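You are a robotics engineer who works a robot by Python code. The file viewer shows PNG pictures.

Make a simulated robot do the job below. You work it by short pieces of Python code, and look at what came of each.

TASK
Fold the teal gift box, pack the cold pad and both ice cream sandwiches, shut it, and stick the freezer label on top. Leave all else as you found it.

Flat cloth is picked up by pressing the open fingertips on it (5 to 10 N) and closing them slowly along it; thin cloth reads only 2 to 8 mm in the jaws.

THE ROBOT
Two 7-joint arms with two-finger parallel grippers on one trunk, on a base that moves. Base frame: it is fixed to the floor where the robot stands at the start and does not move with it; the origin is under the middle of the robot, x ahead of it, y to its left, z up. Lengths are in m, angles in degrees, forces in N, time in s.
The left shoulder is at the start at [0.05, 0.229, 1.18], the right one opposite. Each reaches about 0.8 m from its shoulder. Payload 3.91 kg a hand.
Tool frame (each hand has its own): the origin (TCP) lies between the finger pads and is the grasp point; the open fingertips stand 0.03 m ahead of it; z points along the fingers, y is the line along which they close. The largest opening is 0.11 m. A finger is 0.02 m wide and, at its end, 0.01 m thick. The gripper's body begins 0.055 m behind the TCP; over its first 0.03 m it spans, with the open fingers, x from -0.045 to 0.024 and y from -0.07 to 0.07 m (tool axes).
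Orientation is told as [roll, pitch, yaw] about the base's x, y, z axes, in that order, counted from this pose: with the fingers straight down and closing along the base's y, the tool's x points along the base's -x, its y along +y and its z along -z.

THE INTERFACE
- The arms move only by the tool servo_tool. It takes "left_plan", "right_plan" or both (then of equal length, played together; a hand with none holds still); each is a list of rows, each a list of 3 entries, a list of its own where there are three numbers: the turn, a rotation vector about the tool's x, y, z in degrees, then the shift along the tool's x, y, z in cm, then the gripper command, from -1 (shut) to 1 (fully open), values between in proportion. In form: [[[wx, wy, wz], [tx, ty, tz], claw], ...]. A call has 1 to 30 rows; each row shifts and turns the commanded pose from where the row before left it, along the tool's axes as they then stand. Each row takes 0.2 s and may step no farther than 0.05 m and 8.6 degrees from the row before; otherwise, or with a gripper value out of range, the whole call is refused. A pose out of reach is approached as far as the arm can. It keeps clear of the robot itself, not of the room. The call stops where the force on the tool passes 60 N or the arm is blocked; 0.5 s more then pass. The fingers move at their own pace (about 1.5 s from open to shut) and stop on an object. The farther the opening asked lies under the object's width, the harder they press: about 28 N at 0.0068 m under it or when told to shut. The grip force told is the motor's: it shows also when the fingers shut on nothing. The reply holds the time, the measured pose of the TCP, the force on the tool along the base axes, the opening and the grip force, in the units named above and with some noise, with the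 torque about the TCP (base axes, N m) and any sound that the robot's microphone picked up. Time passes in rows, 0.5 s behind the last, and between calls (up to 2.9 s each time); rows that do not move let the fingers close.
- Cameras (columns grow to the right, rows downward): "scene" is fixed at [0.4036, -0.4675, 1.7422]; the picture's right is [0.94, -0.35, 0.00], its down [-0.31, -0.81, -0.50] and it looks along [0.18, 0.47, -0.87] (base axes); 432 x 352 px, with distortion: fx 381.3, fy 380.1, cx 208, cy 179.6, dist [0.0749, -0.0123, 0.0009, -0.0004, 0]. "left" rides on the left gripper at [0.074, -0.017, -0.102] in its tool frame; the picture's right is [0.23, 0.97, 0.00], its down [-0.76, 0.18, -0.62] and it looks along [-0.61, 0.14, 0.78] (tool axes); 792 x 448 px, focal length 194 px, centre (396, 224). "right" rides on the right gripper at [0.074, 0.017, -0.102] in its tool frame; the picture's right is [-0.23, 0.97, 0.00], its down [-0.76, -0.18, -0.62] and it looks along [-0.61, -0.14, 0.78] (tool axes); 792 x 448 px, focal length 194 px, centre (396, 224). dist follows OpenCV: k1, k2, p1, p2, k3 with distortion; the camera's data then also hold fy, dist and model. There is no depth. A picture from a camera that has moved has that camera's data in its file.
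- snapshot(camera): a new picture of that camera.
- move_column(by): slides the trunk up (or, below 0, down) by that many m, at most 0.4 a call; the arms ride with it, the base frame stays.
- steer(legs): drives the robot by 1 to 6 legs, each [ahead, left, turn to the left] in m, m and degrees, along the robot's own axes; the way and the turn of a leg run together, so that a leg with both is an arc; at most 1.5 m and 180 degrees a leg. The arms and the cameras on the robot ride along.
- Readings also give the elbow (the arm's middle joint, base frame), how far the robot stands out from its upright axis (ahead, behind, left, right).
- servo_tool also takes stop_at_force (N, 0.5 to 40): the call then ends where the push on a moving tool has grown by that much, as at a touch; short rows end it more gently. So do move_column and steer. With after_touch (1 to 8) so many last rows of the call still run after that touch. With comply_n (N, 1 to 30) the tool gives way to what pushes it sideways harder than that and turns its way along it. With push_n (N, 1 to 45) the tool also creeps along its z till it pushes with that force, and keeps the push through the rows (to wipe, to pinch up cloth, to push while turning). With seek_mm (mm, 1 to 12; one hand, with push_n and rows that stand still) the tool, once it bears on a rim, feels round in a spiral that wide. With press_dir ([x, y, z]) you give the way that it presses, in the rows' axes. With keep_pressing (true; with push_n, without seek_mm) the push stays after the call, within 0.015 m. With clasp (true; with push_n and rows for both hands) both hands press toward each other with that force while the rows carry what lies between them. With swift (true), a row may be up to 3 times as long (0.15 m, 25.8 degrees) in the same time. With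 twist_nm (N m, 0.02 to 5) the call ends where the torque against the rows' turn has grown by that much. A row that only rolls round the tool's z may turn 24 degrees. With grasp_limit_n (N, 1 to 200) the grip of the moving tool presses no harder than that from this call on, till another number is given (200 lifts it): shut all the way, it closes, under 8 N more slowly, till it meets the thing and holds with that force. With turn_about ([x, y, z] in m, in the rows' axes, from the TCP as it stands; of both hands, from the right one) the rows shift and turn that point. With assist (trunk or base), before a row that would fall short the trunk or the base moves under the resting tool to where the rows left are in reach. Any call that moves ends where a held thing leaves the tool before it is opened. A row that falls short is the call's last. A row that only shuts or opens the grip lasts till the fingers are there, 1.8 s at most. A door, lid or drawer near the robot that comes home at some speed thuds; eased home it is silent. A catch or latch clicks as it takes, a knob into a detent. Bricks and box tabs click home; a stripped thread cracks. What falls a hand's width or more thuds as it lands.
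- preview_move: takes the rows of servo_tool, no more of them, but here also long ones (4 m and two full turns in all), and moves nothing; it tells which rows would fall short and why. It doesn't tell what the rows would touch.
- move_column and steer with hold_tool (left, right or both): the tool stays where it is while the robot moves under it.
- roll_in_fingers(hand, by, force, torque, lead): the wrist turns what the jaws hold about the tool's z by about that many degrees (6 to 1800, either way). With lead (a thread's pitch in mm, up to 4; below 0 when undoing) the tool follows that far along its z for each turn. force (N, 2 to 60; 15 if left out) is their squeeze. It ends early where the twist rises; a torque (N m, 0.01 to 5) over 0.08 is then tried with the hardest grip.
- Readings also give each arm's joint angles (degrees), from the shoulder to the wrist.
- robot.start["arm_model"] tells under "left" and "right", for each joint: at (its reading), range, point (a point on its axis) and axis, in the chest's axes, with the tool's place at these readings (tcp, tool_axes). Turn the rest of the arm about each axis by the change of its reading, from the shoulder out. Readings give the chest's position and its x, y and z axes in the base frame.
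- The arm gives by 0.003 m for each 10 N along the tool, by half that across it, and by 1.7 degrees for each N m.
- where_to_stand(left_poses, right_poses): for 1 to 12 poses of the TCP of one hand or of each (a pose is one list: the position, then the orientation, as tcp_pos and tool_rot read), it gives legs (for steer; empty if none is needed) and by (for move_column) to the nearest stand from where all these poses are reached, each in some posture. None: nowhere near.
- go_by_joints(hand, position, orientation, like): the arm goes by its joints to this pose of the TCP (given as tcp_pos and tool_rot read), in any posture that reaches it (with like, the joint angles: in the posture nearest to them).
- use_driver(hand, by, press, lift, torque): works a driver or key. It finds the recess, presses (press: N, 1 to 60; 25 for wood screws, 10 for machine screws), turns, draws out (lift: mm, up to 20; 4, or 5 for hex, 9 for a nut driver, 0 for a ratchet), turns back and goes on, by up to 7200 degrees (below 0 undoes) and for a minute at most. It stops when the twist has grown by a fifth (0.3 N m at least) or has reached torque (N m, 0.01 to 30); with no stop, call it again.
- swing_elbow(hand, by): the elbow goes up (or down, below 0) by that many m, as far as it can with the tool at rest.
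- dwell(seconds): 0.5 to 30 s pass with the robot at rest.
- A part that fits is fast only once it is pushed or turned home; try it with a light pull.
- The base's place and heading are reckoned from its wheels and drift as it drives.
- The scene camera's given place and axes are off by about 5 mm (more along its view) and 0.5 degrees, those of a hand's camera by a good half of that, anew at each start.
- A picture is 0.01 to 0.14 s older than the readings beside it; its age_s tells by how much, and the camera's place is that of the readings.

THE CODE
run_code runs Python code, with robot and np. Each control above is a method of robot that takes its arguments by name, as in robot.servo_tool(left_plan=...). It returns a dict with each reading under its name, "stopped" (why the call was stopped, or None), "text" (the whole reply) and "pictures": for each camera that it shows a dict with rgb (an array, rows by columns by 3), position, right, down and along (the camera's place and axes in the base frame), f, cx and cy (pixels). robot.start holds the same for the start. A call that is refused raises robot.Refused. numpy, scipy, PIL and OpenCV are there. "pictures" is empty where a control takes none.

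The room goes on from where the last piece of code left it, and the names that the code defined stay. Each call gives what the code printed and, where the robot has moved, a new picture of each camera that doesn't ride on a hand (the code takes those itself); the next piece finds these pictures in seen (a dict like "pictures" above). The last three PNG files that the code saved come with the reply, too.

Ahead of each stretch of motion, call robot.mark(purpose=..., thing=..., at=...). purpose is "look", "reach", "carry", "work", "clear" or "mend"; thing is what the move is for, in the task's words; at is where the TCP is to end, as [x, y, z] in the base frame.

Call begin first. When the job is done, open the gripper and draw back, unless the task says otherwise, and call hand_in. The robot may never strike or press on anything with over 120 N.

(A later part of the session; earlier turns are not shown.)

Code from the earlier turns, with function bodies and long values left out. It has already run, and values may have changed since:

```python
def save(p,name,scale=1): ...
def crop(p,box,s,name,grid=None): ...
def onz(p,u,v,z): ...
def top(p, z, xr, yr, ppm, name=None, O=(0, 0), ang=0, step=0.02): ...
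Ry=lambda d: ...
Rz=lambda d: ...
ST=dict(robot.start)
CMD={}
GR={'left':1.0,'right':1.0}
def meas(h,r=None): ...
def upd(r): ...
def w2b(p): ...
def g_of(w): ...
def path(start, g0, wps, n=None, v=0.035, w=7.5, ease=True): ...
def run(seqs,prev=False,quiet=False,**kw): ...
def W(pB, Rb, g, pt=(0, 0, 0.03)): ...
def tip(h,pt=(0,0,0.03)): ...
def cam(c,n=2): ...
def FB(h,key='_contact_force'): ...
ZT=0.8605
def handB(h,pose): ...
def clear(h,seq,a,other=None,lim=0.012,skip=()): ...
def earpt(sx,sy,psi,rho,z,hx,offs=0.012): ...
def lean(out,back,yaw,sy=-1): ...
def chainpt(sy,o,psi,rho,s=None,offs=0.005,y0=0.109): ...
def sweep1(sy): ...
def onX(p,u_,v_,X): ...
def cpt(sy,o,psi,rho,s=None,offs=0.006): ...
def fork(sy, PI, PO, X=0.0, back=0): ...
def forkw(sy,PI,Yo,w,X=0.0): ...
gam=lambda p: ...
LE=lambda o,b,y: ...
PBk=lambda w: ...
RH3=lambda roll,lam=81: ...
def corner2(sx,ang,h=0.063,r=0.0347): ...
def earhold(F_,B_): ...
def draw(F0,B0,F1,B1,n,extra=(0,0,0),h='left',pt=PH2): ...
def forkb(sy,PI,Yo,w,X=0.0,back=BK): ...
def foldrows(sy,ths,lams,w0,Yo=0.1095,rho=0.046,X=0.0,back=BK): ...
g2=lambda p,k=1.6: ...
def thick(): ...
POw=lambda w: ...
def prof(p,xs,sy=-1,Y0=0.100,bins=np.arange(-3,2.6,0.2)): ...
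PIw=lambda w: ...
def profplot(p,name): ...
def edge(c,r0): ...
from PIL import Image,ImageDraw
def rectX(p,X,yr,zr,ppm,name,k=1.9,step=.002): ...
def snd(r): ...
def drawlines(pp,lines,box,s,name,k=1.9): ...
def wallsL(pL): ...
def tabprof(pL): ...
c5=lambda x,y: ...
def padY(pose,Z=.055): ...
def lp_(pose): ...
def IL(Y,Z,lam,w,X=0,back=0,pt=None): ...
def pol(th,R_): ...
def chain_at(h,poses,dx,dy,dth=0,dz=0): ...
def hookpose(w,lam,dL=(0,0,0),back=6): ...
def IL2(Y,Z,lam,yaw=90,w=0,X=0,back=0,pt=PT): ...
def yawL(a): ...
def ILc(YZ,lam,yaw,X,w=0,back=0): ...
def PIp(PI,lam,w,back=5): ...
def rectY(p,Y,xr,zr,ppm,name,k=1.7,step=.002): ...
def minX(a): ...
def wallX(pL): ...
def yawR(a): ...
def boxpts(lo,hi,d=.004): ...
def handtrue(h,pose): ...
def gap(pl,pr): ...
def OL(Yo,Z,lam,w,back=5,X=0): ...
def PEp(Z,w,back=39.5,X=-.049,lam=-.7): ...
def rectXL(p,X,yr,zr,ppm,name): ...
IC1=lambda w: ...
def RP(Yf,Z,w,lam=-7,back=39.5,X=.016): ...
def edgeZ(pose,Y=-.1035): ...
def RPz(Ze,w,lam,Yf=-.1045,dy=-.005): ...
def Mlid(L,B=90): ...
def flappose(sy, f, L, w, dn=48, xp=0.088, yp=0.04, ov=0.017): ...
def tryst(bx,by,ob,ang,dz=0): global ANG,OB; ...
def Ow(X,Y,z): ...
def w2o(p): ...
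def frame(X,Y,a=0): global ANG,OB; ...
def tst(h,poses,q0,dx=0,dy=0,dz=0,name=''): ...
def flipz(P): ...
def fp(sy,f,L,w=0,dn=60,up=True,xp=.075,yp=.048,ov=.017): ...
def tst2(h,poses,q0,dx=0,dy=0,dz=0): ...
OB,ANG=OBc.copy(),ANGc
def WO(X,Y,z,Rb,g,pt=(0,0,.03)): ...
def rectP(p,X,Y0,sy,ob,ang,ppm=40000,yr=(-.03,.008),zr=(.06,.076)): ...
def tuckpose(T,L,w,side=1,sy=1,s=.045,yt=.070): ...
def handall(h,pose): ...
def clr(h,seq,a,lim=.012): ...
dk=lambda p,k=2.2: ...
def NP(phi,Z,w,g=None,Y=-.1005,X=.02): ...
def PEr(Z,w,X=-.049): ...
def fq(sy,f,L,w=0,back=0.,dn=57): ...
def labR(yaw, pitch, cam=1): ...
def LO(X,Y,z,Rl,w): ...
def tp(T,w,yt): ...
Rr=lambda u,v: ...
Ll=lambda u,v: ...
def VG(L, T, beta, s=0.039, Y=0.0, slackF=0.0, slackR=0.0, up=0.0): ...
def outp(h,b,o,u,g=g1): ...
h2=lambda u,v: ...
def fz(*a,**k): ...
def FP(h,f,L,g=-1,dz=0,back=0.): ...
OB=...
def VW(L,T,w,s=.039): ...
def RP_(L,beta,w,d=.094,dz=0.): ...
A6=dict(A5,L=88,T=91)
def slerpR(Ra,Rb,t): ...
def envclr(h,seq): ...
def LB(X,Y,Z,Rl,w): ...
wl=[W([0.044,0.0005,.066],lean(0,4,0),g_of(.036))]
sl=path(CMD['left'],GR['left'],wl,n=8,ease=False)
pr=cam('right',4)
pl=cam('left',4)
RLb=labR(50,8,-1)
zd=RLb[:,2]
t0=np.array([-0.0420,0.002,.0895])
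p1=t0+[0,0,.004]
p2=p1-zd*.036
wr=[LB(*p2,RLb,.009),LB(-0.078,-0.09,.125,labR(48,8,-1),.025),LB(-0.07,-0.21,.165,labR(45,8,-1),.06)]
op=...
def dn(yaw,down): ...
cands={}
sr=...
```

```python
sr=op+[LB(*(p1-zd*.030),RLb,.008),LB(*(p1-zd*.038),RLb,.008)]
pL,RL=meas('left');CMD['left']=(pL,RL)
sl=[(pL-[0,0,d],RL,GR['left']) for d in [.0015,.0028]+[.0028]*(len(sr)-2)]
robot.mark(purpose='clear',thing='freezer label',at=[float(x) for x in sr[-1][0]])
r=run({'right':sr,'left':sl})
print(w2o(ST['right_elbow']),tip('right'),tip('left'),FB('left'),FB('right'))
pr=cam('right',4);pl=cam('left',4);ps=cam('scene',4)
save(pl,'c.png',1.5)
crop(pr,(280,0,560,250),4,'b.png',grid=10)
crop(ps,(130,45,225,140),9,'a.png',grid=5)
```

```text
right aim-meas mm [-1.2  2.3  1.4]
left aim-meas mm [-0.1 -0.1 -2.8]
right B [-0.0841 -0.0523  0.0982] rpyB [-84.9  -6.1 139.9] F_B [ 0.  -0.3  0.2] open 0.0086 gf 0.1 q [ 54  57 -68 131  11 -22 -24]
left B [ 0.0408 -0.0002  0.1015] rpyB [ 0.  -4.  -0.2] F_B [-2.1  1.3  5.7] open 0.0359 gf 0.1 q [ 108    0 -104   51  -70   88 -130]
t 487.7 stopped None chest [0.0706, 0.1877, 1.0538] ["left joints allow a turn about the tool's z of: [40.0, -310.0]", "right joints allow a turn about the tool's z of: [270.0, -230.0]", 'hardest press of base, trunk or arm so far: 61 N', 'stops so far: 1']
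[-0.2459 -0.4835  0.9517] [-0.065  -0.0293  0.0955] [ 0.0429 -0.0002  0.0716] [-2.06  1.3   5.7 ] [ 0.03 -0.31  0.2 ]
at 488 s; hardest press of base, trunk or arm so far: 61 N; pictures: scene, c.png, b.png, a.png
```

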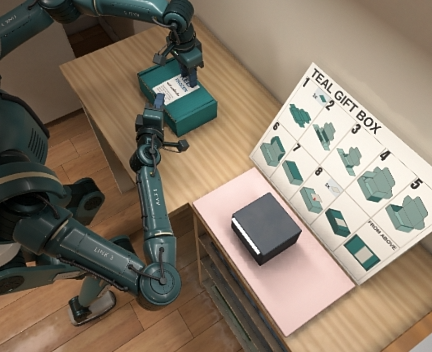

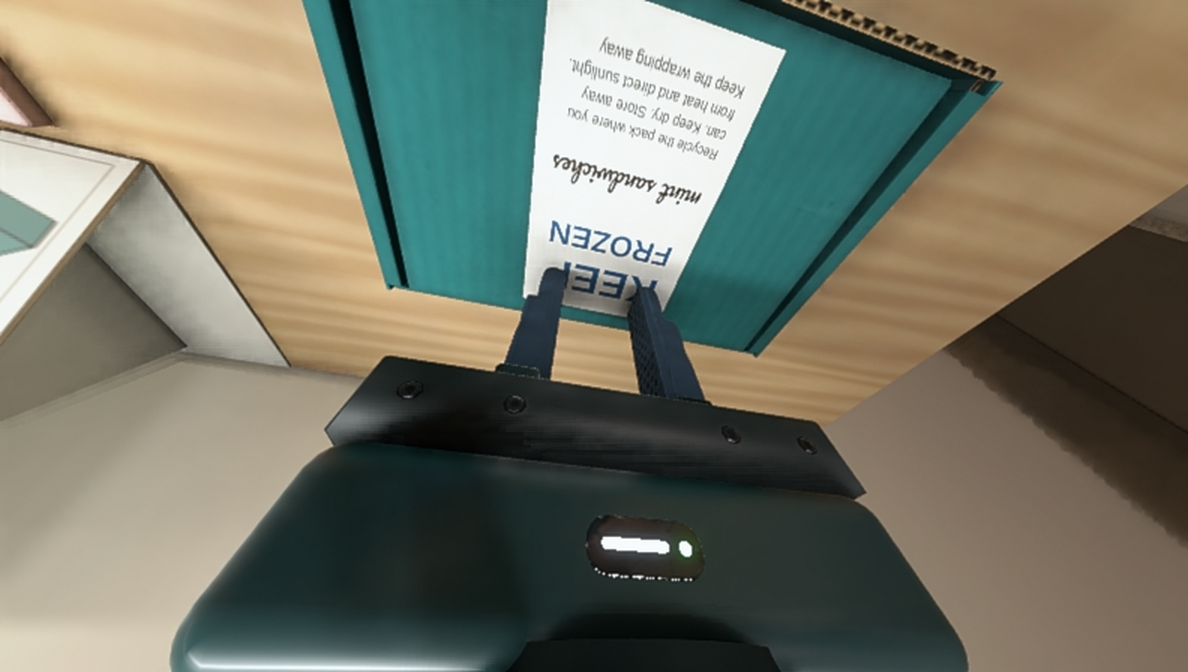

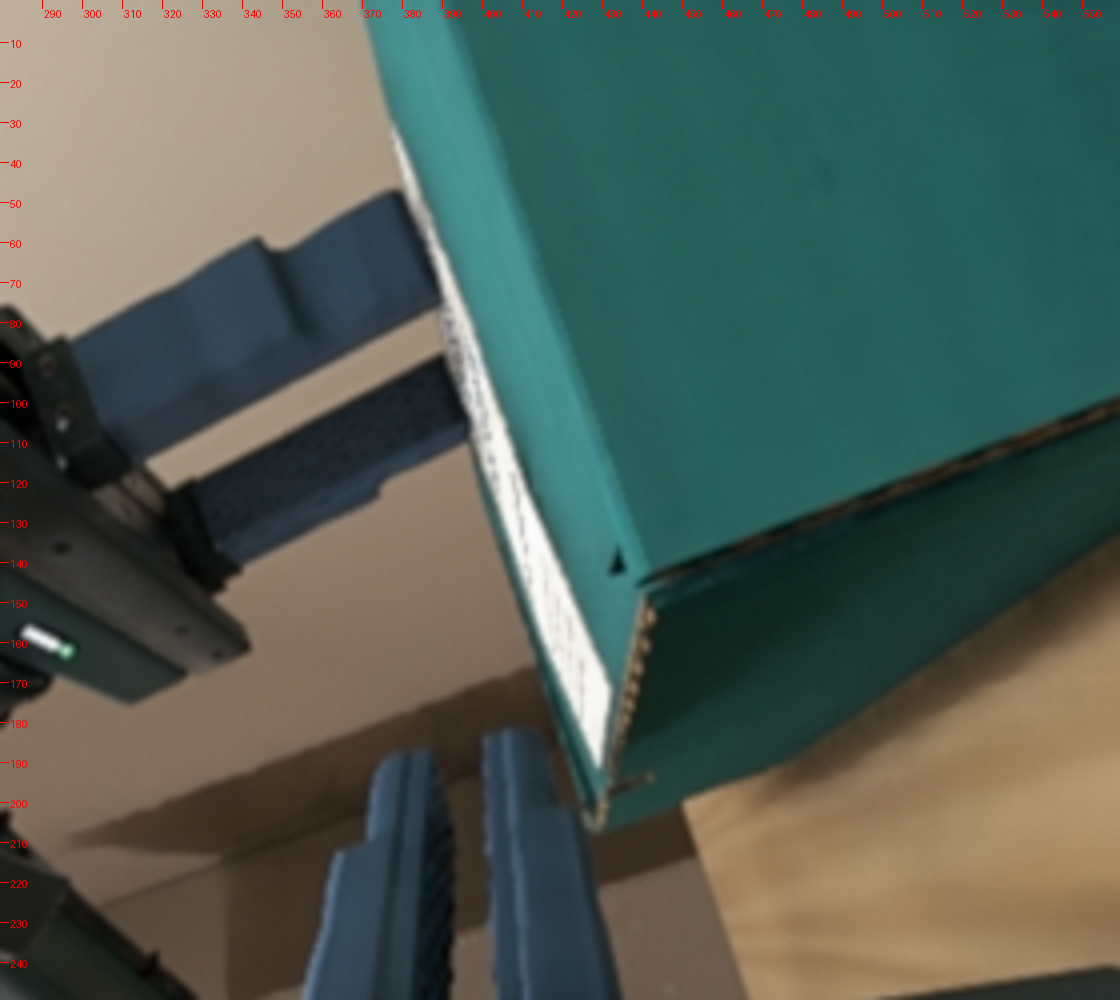

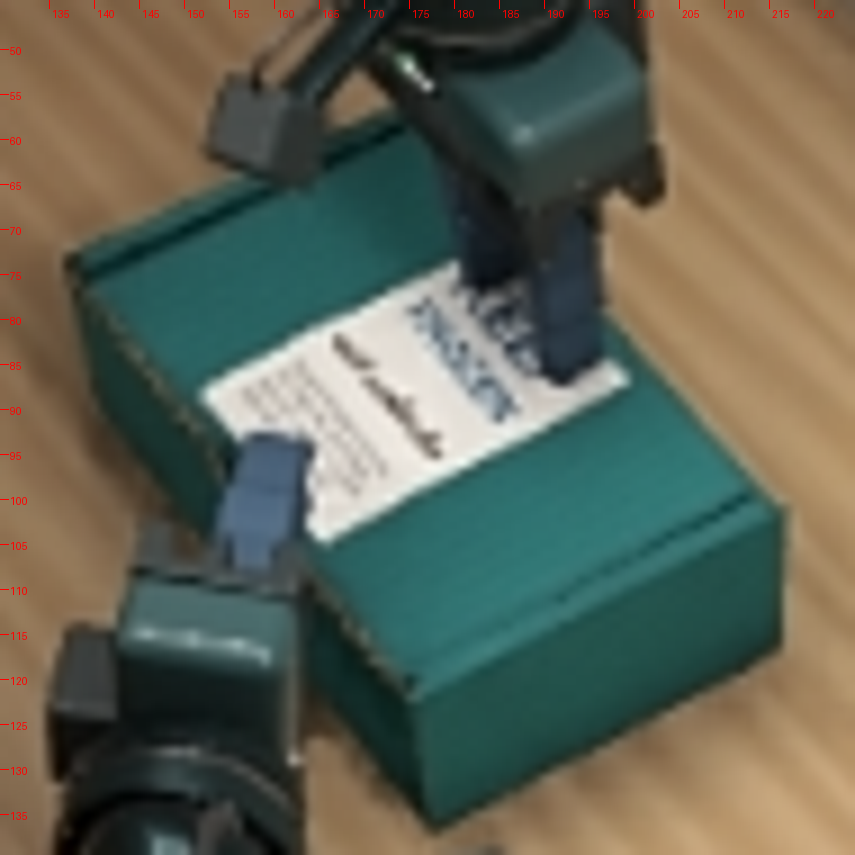

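```python
Rl=lean(0,4,0);gl=g_of(.036)
L_=lambda X,Z:W([X,0,Z],Rl,gl)
sl=[L_(.0429,.0678),L_(.0429,.067)]+[L_(.0429,.067)]*3+[L_(.042,.073),L_(.034,.081),L_(.018,.083),L_(.004,.080),L_(-.002,.074),L_(-.002,.070),L_(-.002,.0675),L_(-.002,.066)]+[L_(-.002,.066)]*3
sr=path(CMD['right'],GR['right'],[LB(-0.066,-0.08,.13,dn(48,14),.03),LB(-0.03,-0.18,.17,dn(42,25),.08)],v=.02)
sr=sr+[sr[-1]]*(len(sl)-len(sr))
print(len(sl),len(sr),min(gap(a,b) for a,b in zip(sl,sr)))
rp=run({'right':sr,'left':sl},prev=True)
assert 'every row is in reach' in rp['text']
robot.mark(purpose='work',thing='freezer label',at=[float(x) for x in sl[-1][0]])
r=run({'right':sr,'left':sl})
print(w2o(ST['right_elbow']),w2o(ST['left_elbow']),tip('left'),FB('left'),ST['left_contact_torque'] if 'left_contact_torque' in ST else [k for k in ST if 'left' in k])
pl=cam('left',4);ps=cam('scene',4)
save(pl,'c.png',1.5)
crop(ps,(130,45,225,140),9,'a.png',grid=5)
```

```text
16 16 0.0388
every row is in reach
right aim-meas mm [-0.4  1.8  0.7]
left aim-meas mm [ 0.6  0.5 -2.4]
right B [-0.0498 -0.2     0.182 ] rpyB [-65.   -0.2 132.1] F_B [-0.4 -0.4 -1. ] open 0.0794 gf 0.1 q [ 99  76 -86 123  92 -35 -82]
left B [-0.0047 -0.0005  0.0983] rpyB [-0.2 -4.1  0.3] F_B [ 0.7 -2.3  6.7] open 0.0357 gf 0.1 q [ 110    6 -104   68  -71   85 -120]
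t 491.0 stopped None chest [0.0706, 0.1875, 1.0538] ["left joints allow a turn about the tool's z of: [50.0, -310.0]", "right joints allow a turn about the tool's z of: [250.0, -90.0]", 'hardest press of base, trunk or arm so far: 61 N', 'stops so far: 1']
[-0.3087 -0.5303  1.0695] [-0.1082  0.2392  1.1519] [-0.0025 -0.0006  0.0684] [ 0.7  -2.32  6.7 ] ['left_tcp_pos', 'left_tool_rot', 'left_contact_force', 'left_torque', 'left_opening', 'left_gripper_force', 'left_joint angles', 'left_elbow', 'trunk travel left (down, up)', "left joints allow a turn about the tool's z of", 'left_mean force', 'left_still pressing with', 'stopped in row 6 (left hand)', 'the left forearm leant on something, up to 61 N', 'stopped in row 12 (left hand)', 'the left forearm leant on something, up to 34 N', 'stopped in row 7 (left hand)', 'stopped in row 8 (left hand)']
at 491 s; hardest press of base, trunk or arm so far: 61 N; pictures: scene, c.png, a.png
```

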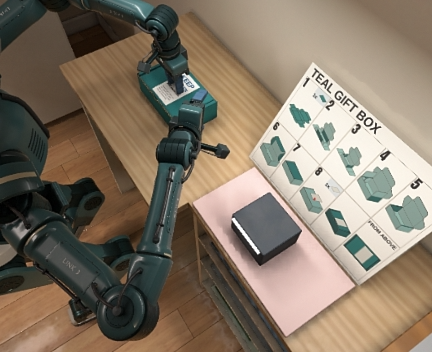

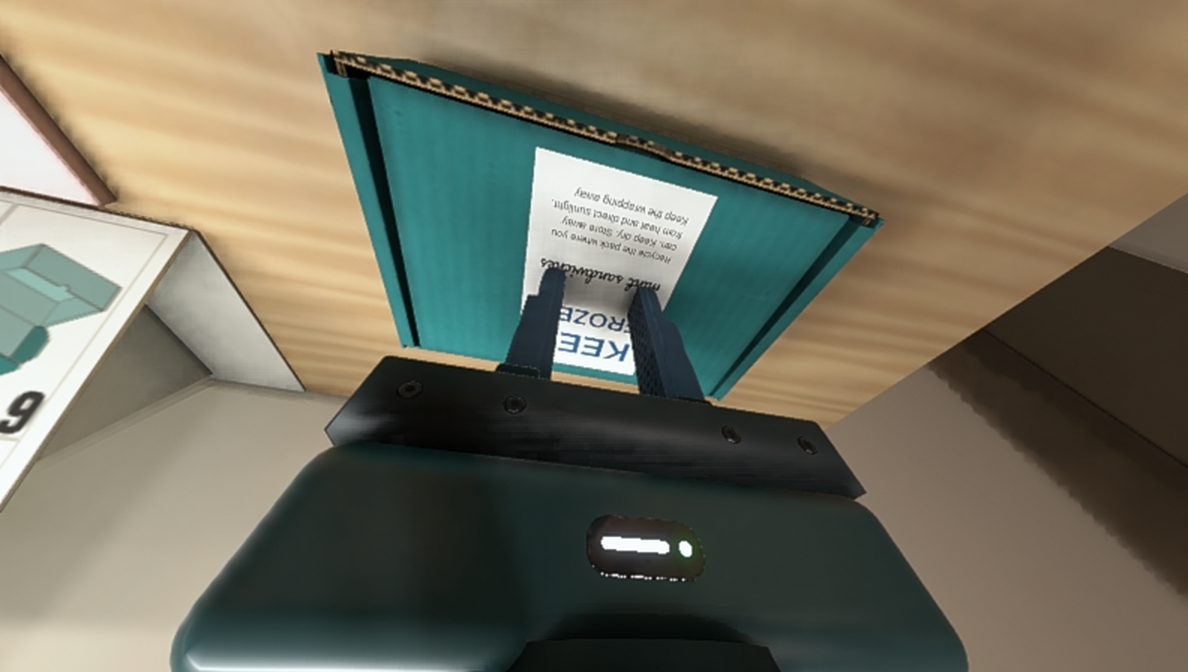

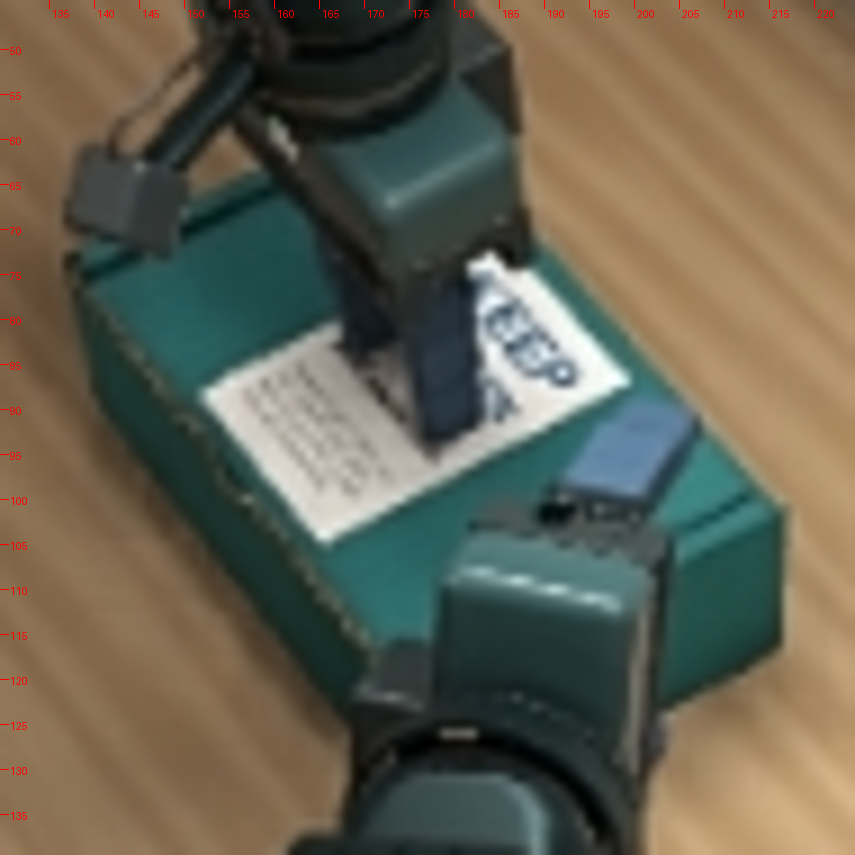

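```python
sl=[L_(-.002,.0645)]*3+[L_(-.003,.071),L_(-.010,.079),L_(-.024,.081),L_(-.037,.078),L_(-.042,.072),L_(-.042,.067),L_(-.042,.064),L_(-.042,.062)]+[L_(-.042,.0615)]*4
robot.mark(purpose='work',thing='freezer label',at=[float(x) for x in sl[-1][0]])
r=run({'left':sl})
print(w2o(ST['left_elbow']),tip('left'),FB('left'),ST['left_torque'])
pl=cam('left',4);ps=cam('scene',4);pr=cam('right',4)
save(pl,'c.png',1.5);save(pr,'b.png',1.5)
```

```text
left aim-meas mm [-0.3 -0.6 -6. ]
left B [-0.0438  0.0006  0.0974] rpyB [-0.1 -4.1  0.4] F_B [-1.2  2.  14.1] open 0.0362 gf 1.1 q [ 112   10 -103   80  -71   84 -112]
t 494.1 stopped None chest [0.069, 0.187, 1.0532] ["left joints allow a turn about the tool's z of: [60.0, -310.0]", 'hardest press of base, trunk or arm so far: 61 N', 'stops so far: 1']
[-0.1135  0.2618  1.1625] [-0.0417  0.0005  0.0675] [-1.18  2.02 14.1 ] [0.17, 0.2, 0.02]
at 494 s; hardest press of base, trunk or arm so far: 61 N; pictures: scene, c.png, b.png
```

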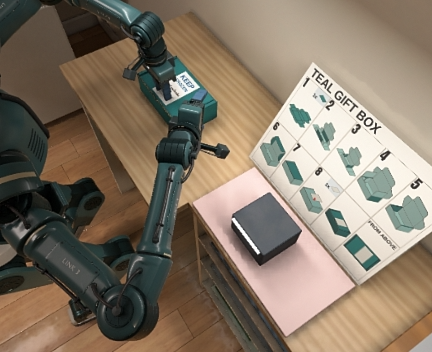

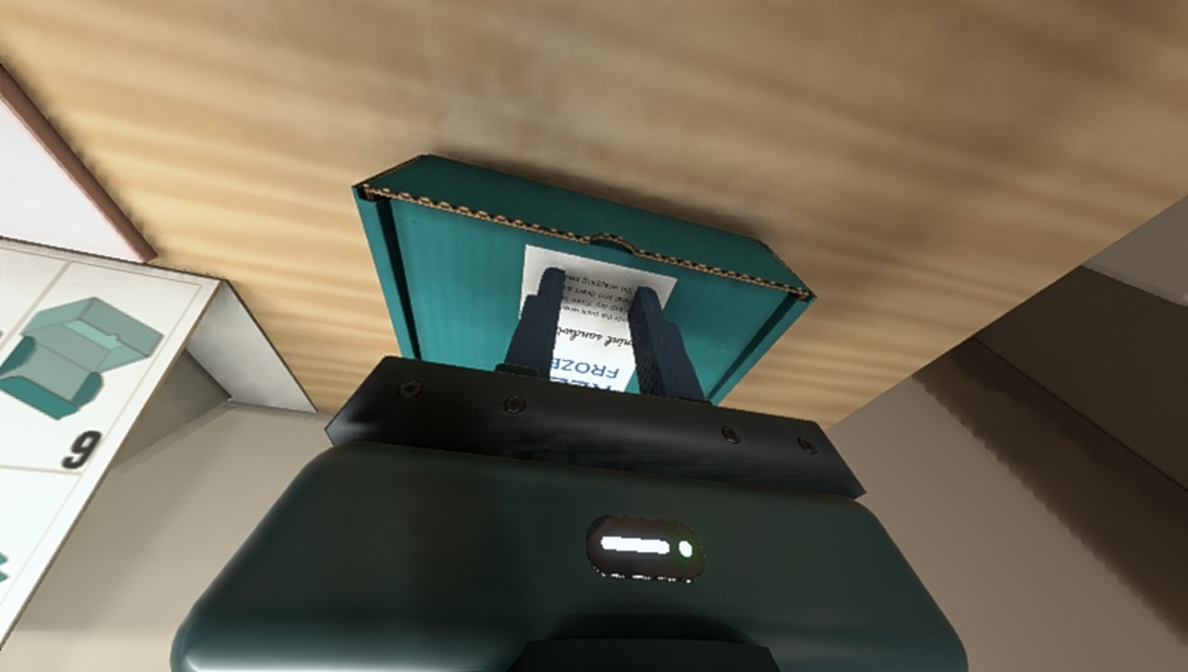

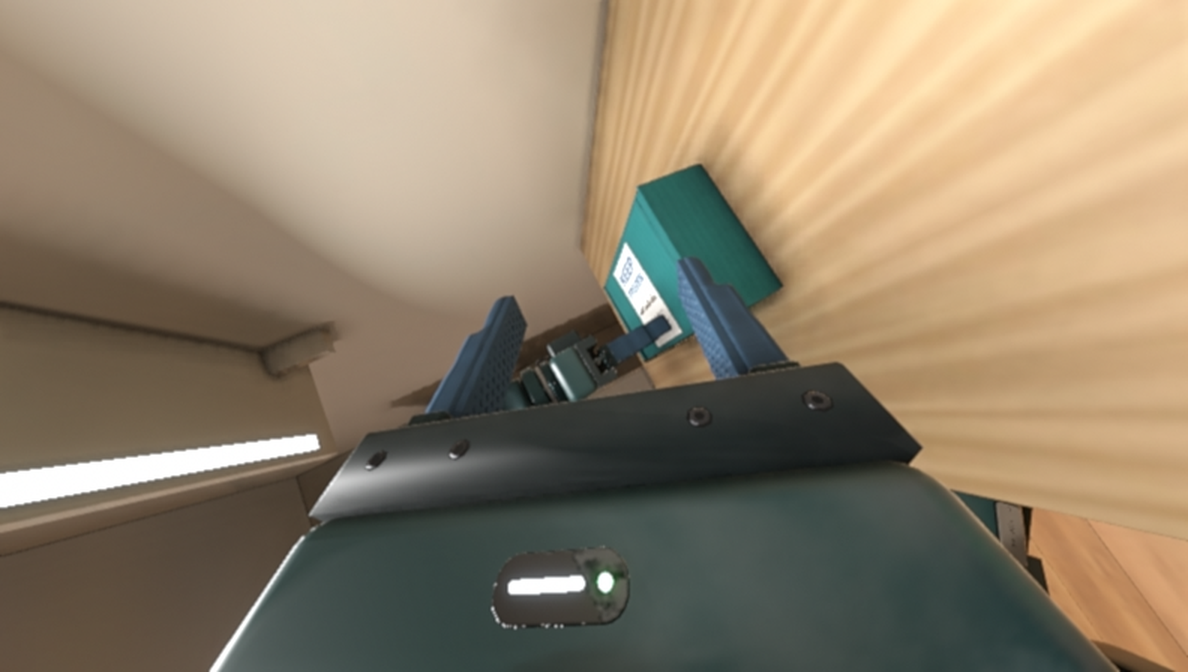

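```python
ps0=cam('scene',8);pl0=pl
LY=lambda Y,Z:W([-.042,Y,Z],Rl,gl)
sl=[LY(0,.064),LY(0,.066),LY(.001,.0662),LY(.003,.0662),LY(.005,.0662),LY(.007,.0662),LY(.009,.0662),LY(.0095,.0662)]
robot.mark(purpose='work',thing='freezer label',at=[float(x) for x in sl[-1][0]])
r=run({'left':sl})
print(tip('left'),FB('left'))
pl=cam('left',4);ps=cam('scene',8)
A=top(pl0,ZT+.067,(-0.09,0.03),(-0.13,0.13),3500,None,O=tuple(np.array(OB)[:2]),ang=ANG,step=0.02)
B=top(pl,ZT+.067,(-0.09,0.03),(-0.13,0.13),3500,None,O=tuple(np.array(OB)[:2]),ang=ANG,step=0.02)
Image.fromarray(np.vstack([np.array(A),np.array(B)])).save('a.png')
```

```text
left aim-meas mm [-1.   1.9 -1.4]
left B [-0.0431  0.0076  0.0975] rpyB [-0.6 -4.   0.4] F_B [-1.2 -4.3  6.6] open 0.0354 gf 0.0 q [ 113   12 -104   82  -70   83 -112]
t 496.1 stopped None chest [0.0698, 0.1874, 1.0536] ["left joints allow a turn about the tool's z of: [60.0, -310.0]", 'hardest press of base, trunk or arm so far: 61 N', 'stops so far: 1']
[-0.041   0.0073  0.0676] [-1.21 -4.34  6.6 ]
at 496 s; hardest press of base, trunk or arm so far: 61 N; pictures: scene, a.png
```

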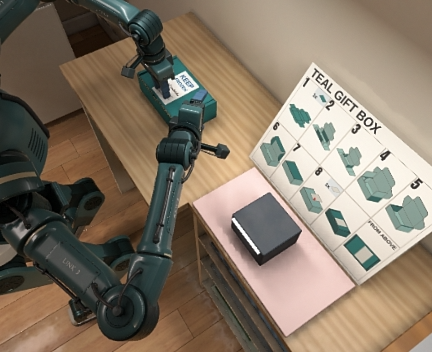

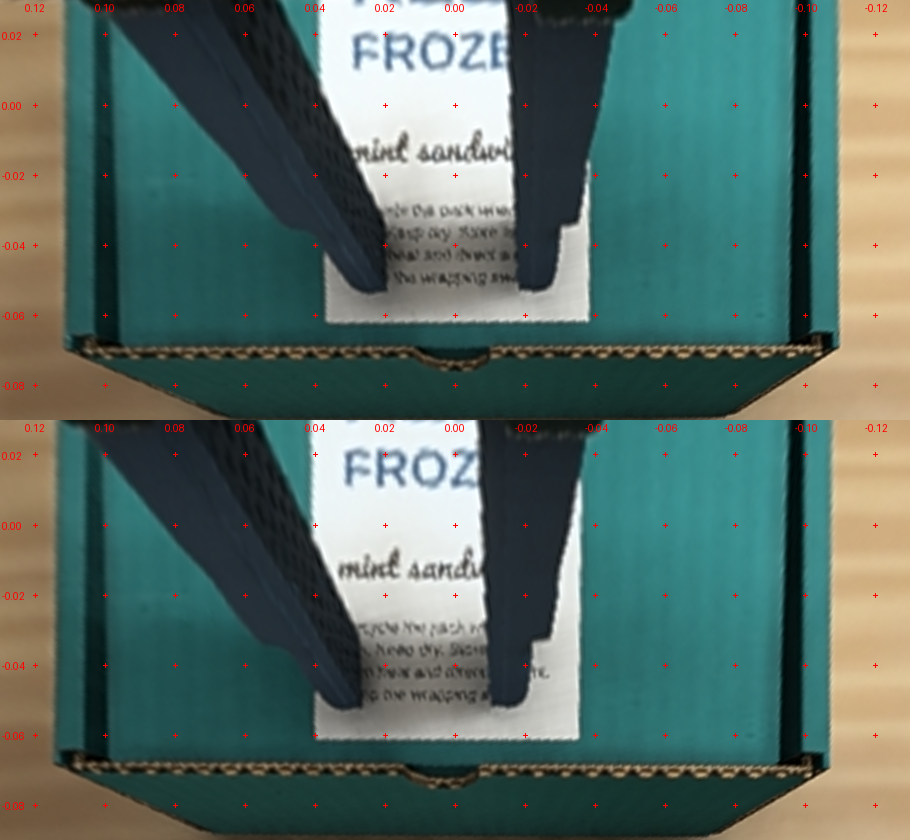

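```python
wl=[W([-.042,.009,.085],Rl,gl),W([-.055,.06,.14],lean(3,10,-5),g_of(.07)),W([-.07,.16,.20],lean(10,18,-12),1.0)]
sl=path(CMD['left'],GR['left'],wl,v=.028)
tst('left',sl[::3]+[sl[-1]],ST['left_joint angles'])
rp=run({'left':sl},prev=True)
assert 'every row is in reach' in rp['text']
robot.mark(purpose='clear',thing='teal gift box',at=[float(x) for x in sl[-1][0]])
r=run({'left':sl})
print(w2o(ST['left_elbow']),tip('left'),FB('left'))
pl=cam('left',4);psA=cam('scene',8);prA=cam('right',6)
save(pl,'c.png',1.5);save(psA,'a.png',2);crop(prA,(370,90,540,260),5,'b.png')
```

```text
left [ 110   12  -99   81  -74   87 -112] err 0.000 marg 28(j6) elb [-0.11  0.27  1.16] wr [0.02 0.   1.16]
    left [ 118   18  -99   88  -72   90 -116] err 0.000 marg 25(j6) elb [-0.14  0.3   1.19] wr [-0.01  0.03  1.21]
    left [ 126   26 -100   96  -73   94 -122] err 0.000 marg 20(j6) elb [-0.17  0.35  1.22] wr [-0.04  0.08  1.25]
    left [ 130   33 -101  101  -76   97 -129] err 0.000 marg 17(j6) elb [-0.2   0.38  1.23] wr [-0.06  0.11  1.27]
    left [ 130   33 -101  101  -76   97 -129] err 0.000 marg 17(j6) elb [-0.2   0.38  1.23] wr [-0.06  0.11  1.27]
every row is in reach
left aim-meas mm [-1.3 -1.   1.9]
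left B [-0.078   0.156   0.2262] rpyB [ 13.6 -15.  -15.2] F_B [ 0.2 -0.7  0.3] open 0.1099 gf 0.1 q [ 131   34 -101  101  -75   97 -129]
t 498.4 stopped None chest [0.0704, 0.1878, 1.0515] ["left joints allow a turn about the tool's z of: [40.0, -320.0]", 'hardest press of base, trunk or arm so far: 61 N', 'stops so far: 1']
[-0.1974  0.3836  1.2263] [-0.0688  0.1608  0.198 ] [ 0.16 -0.65  0.3 ]
at 498 s; hardest press of base, trunk or arm so far: 61 N; pictures: scene, c.png, a.png, b.png
```

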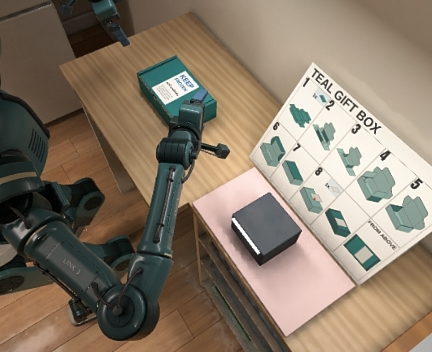

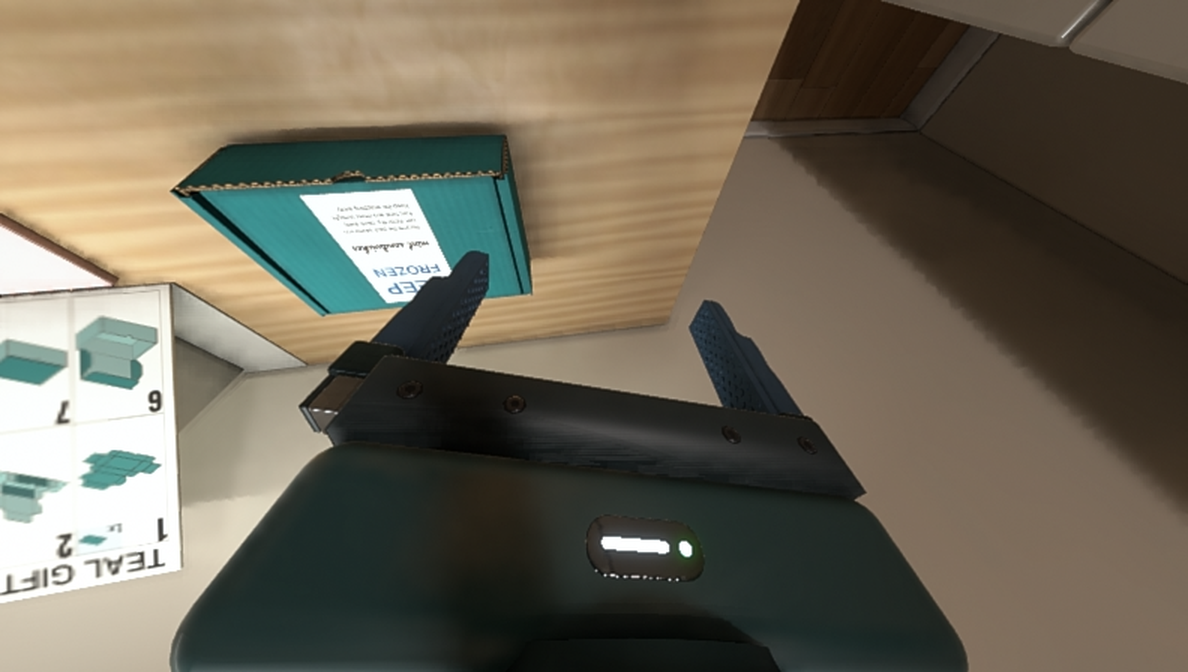

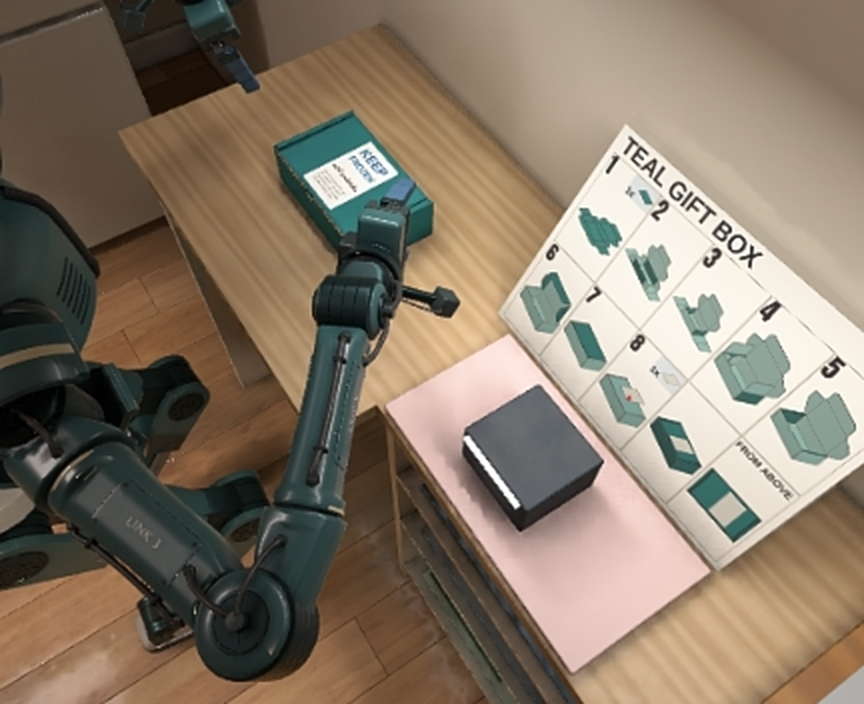

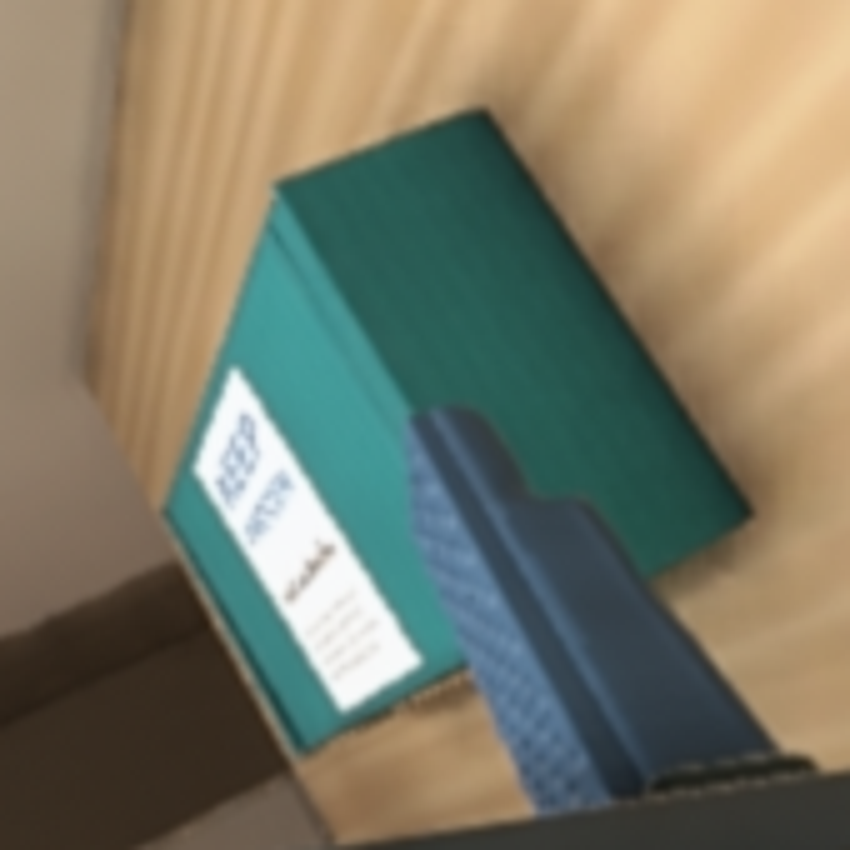

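```python
plA=cam('left',6)
r=upd(robot.dwell(seconds=20));snd(r)
plB=cam('left',6);psB=cam('scene',8)
a=Image.fromarray(plA['rgb']).crop((100,70,380,225)).resize((1120,620),Image.BICUBIC);b=Image.fromarray(plB['rgb']).crop((100,70,380,225)).resize((1120,620),Image.BICUBIC)
Image.fromarray(np.vstack([np.array(a),np.array(b)])).save('c.png')
s0=robot.start['pictures']['scene']['rgb']
Image.fromarray(np.hstack([s0,psB['rgb']])).resize((1728,704),Image.LANCZOS).save('a.png')
top(psB,ZT+.069,(-0.10,0.10),(-0.13,0.13),3000,'b.png',O=tuple(np.array(OB)[:2]),ang=ANG,step=0.02)
```

```text
>> ['hardest press of base, trunk or arm so far: 61 N', 'stops so far: 1']
at 518 s; hardest press of base, trunk or arm so far: 61 N; pictures: scene, c.png, a.png, b.png
```

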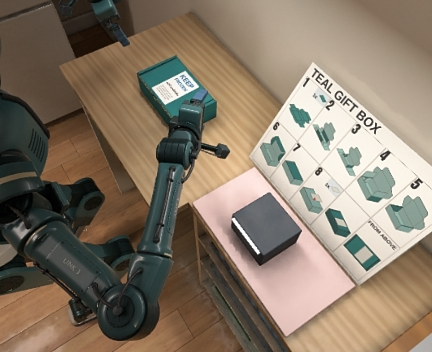

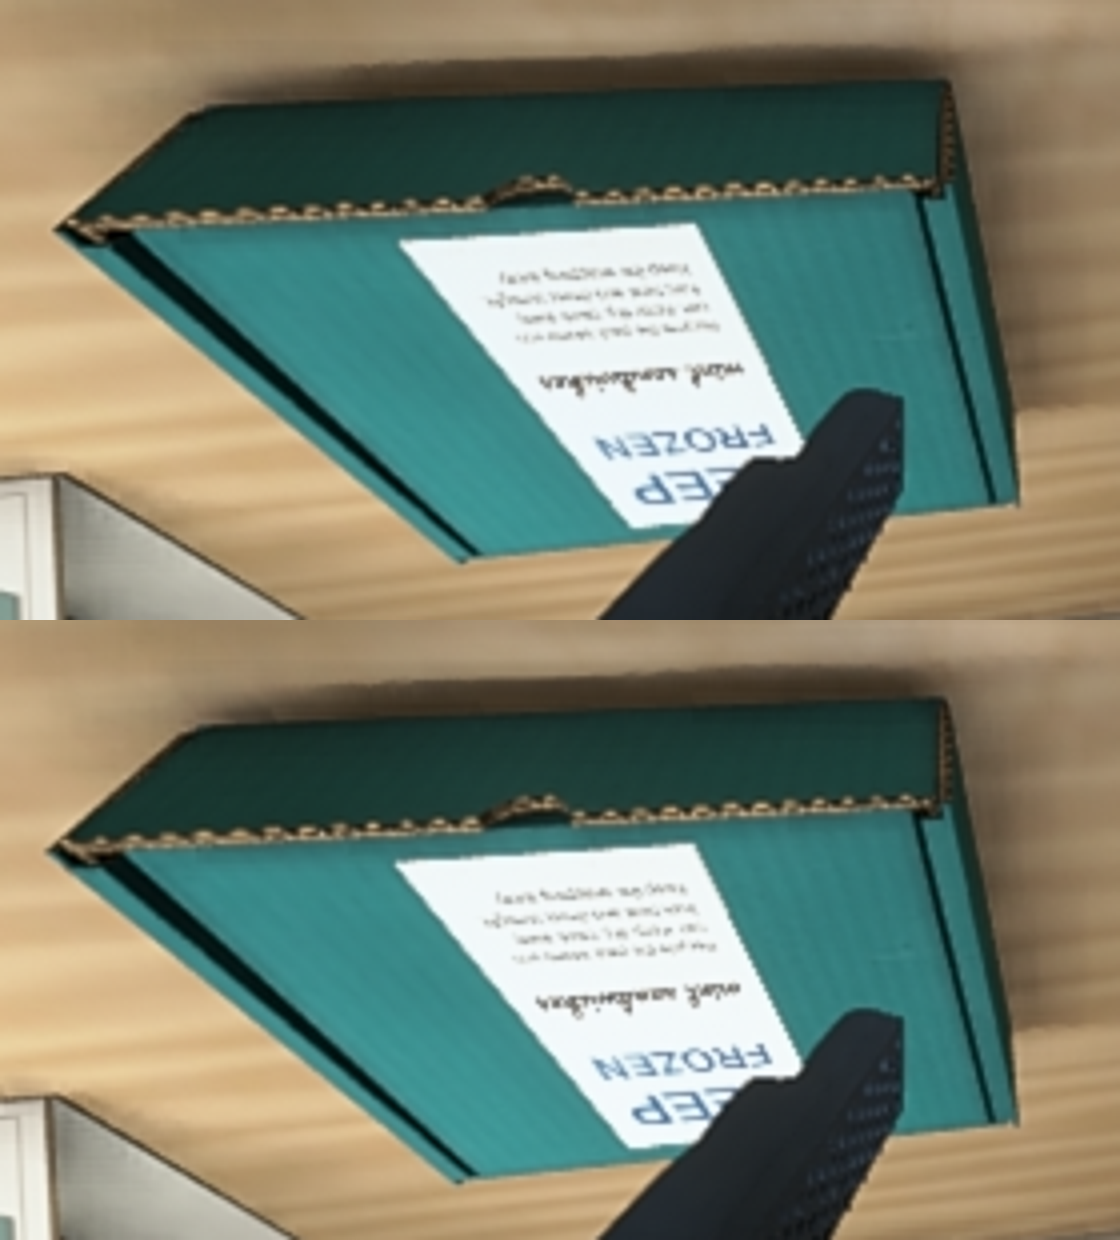

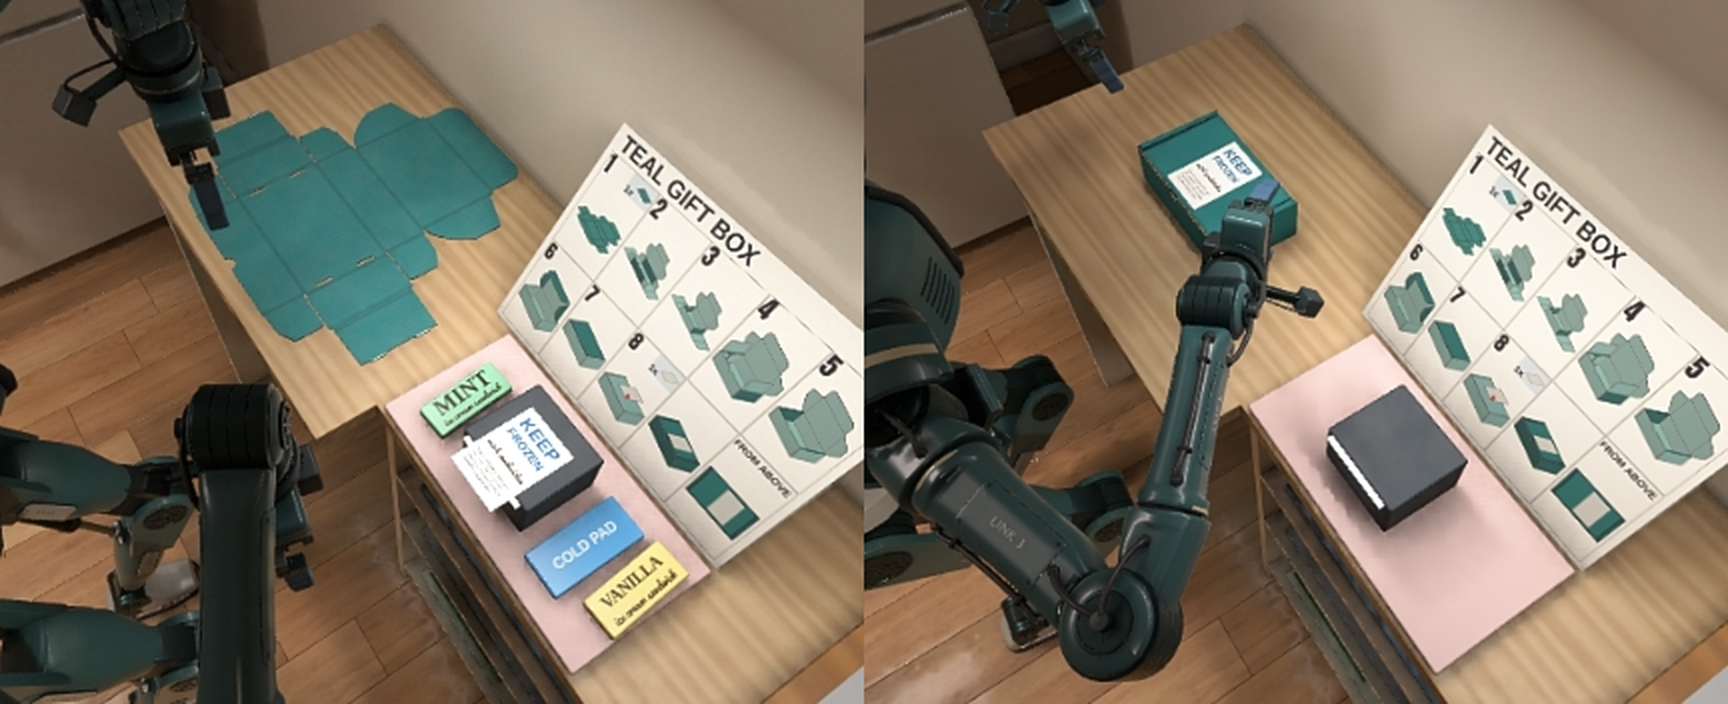

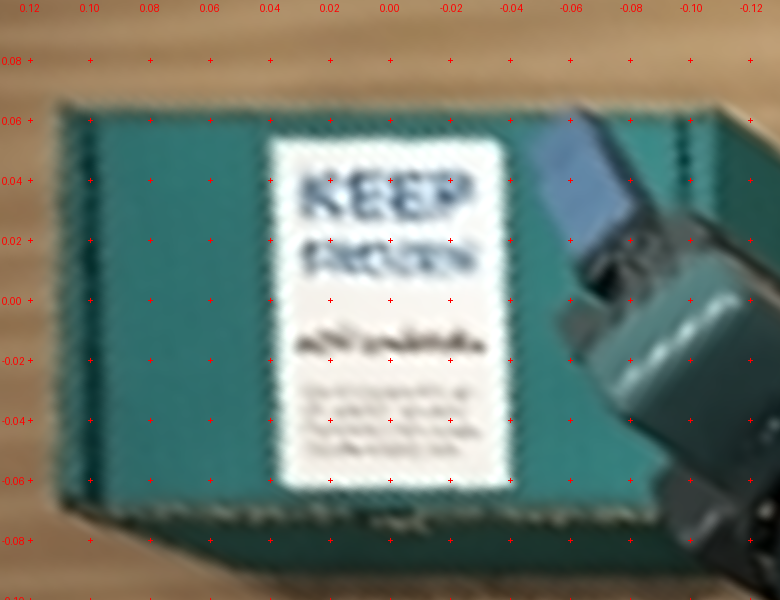

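Request:
hand_in()

```text
Handed in.
```

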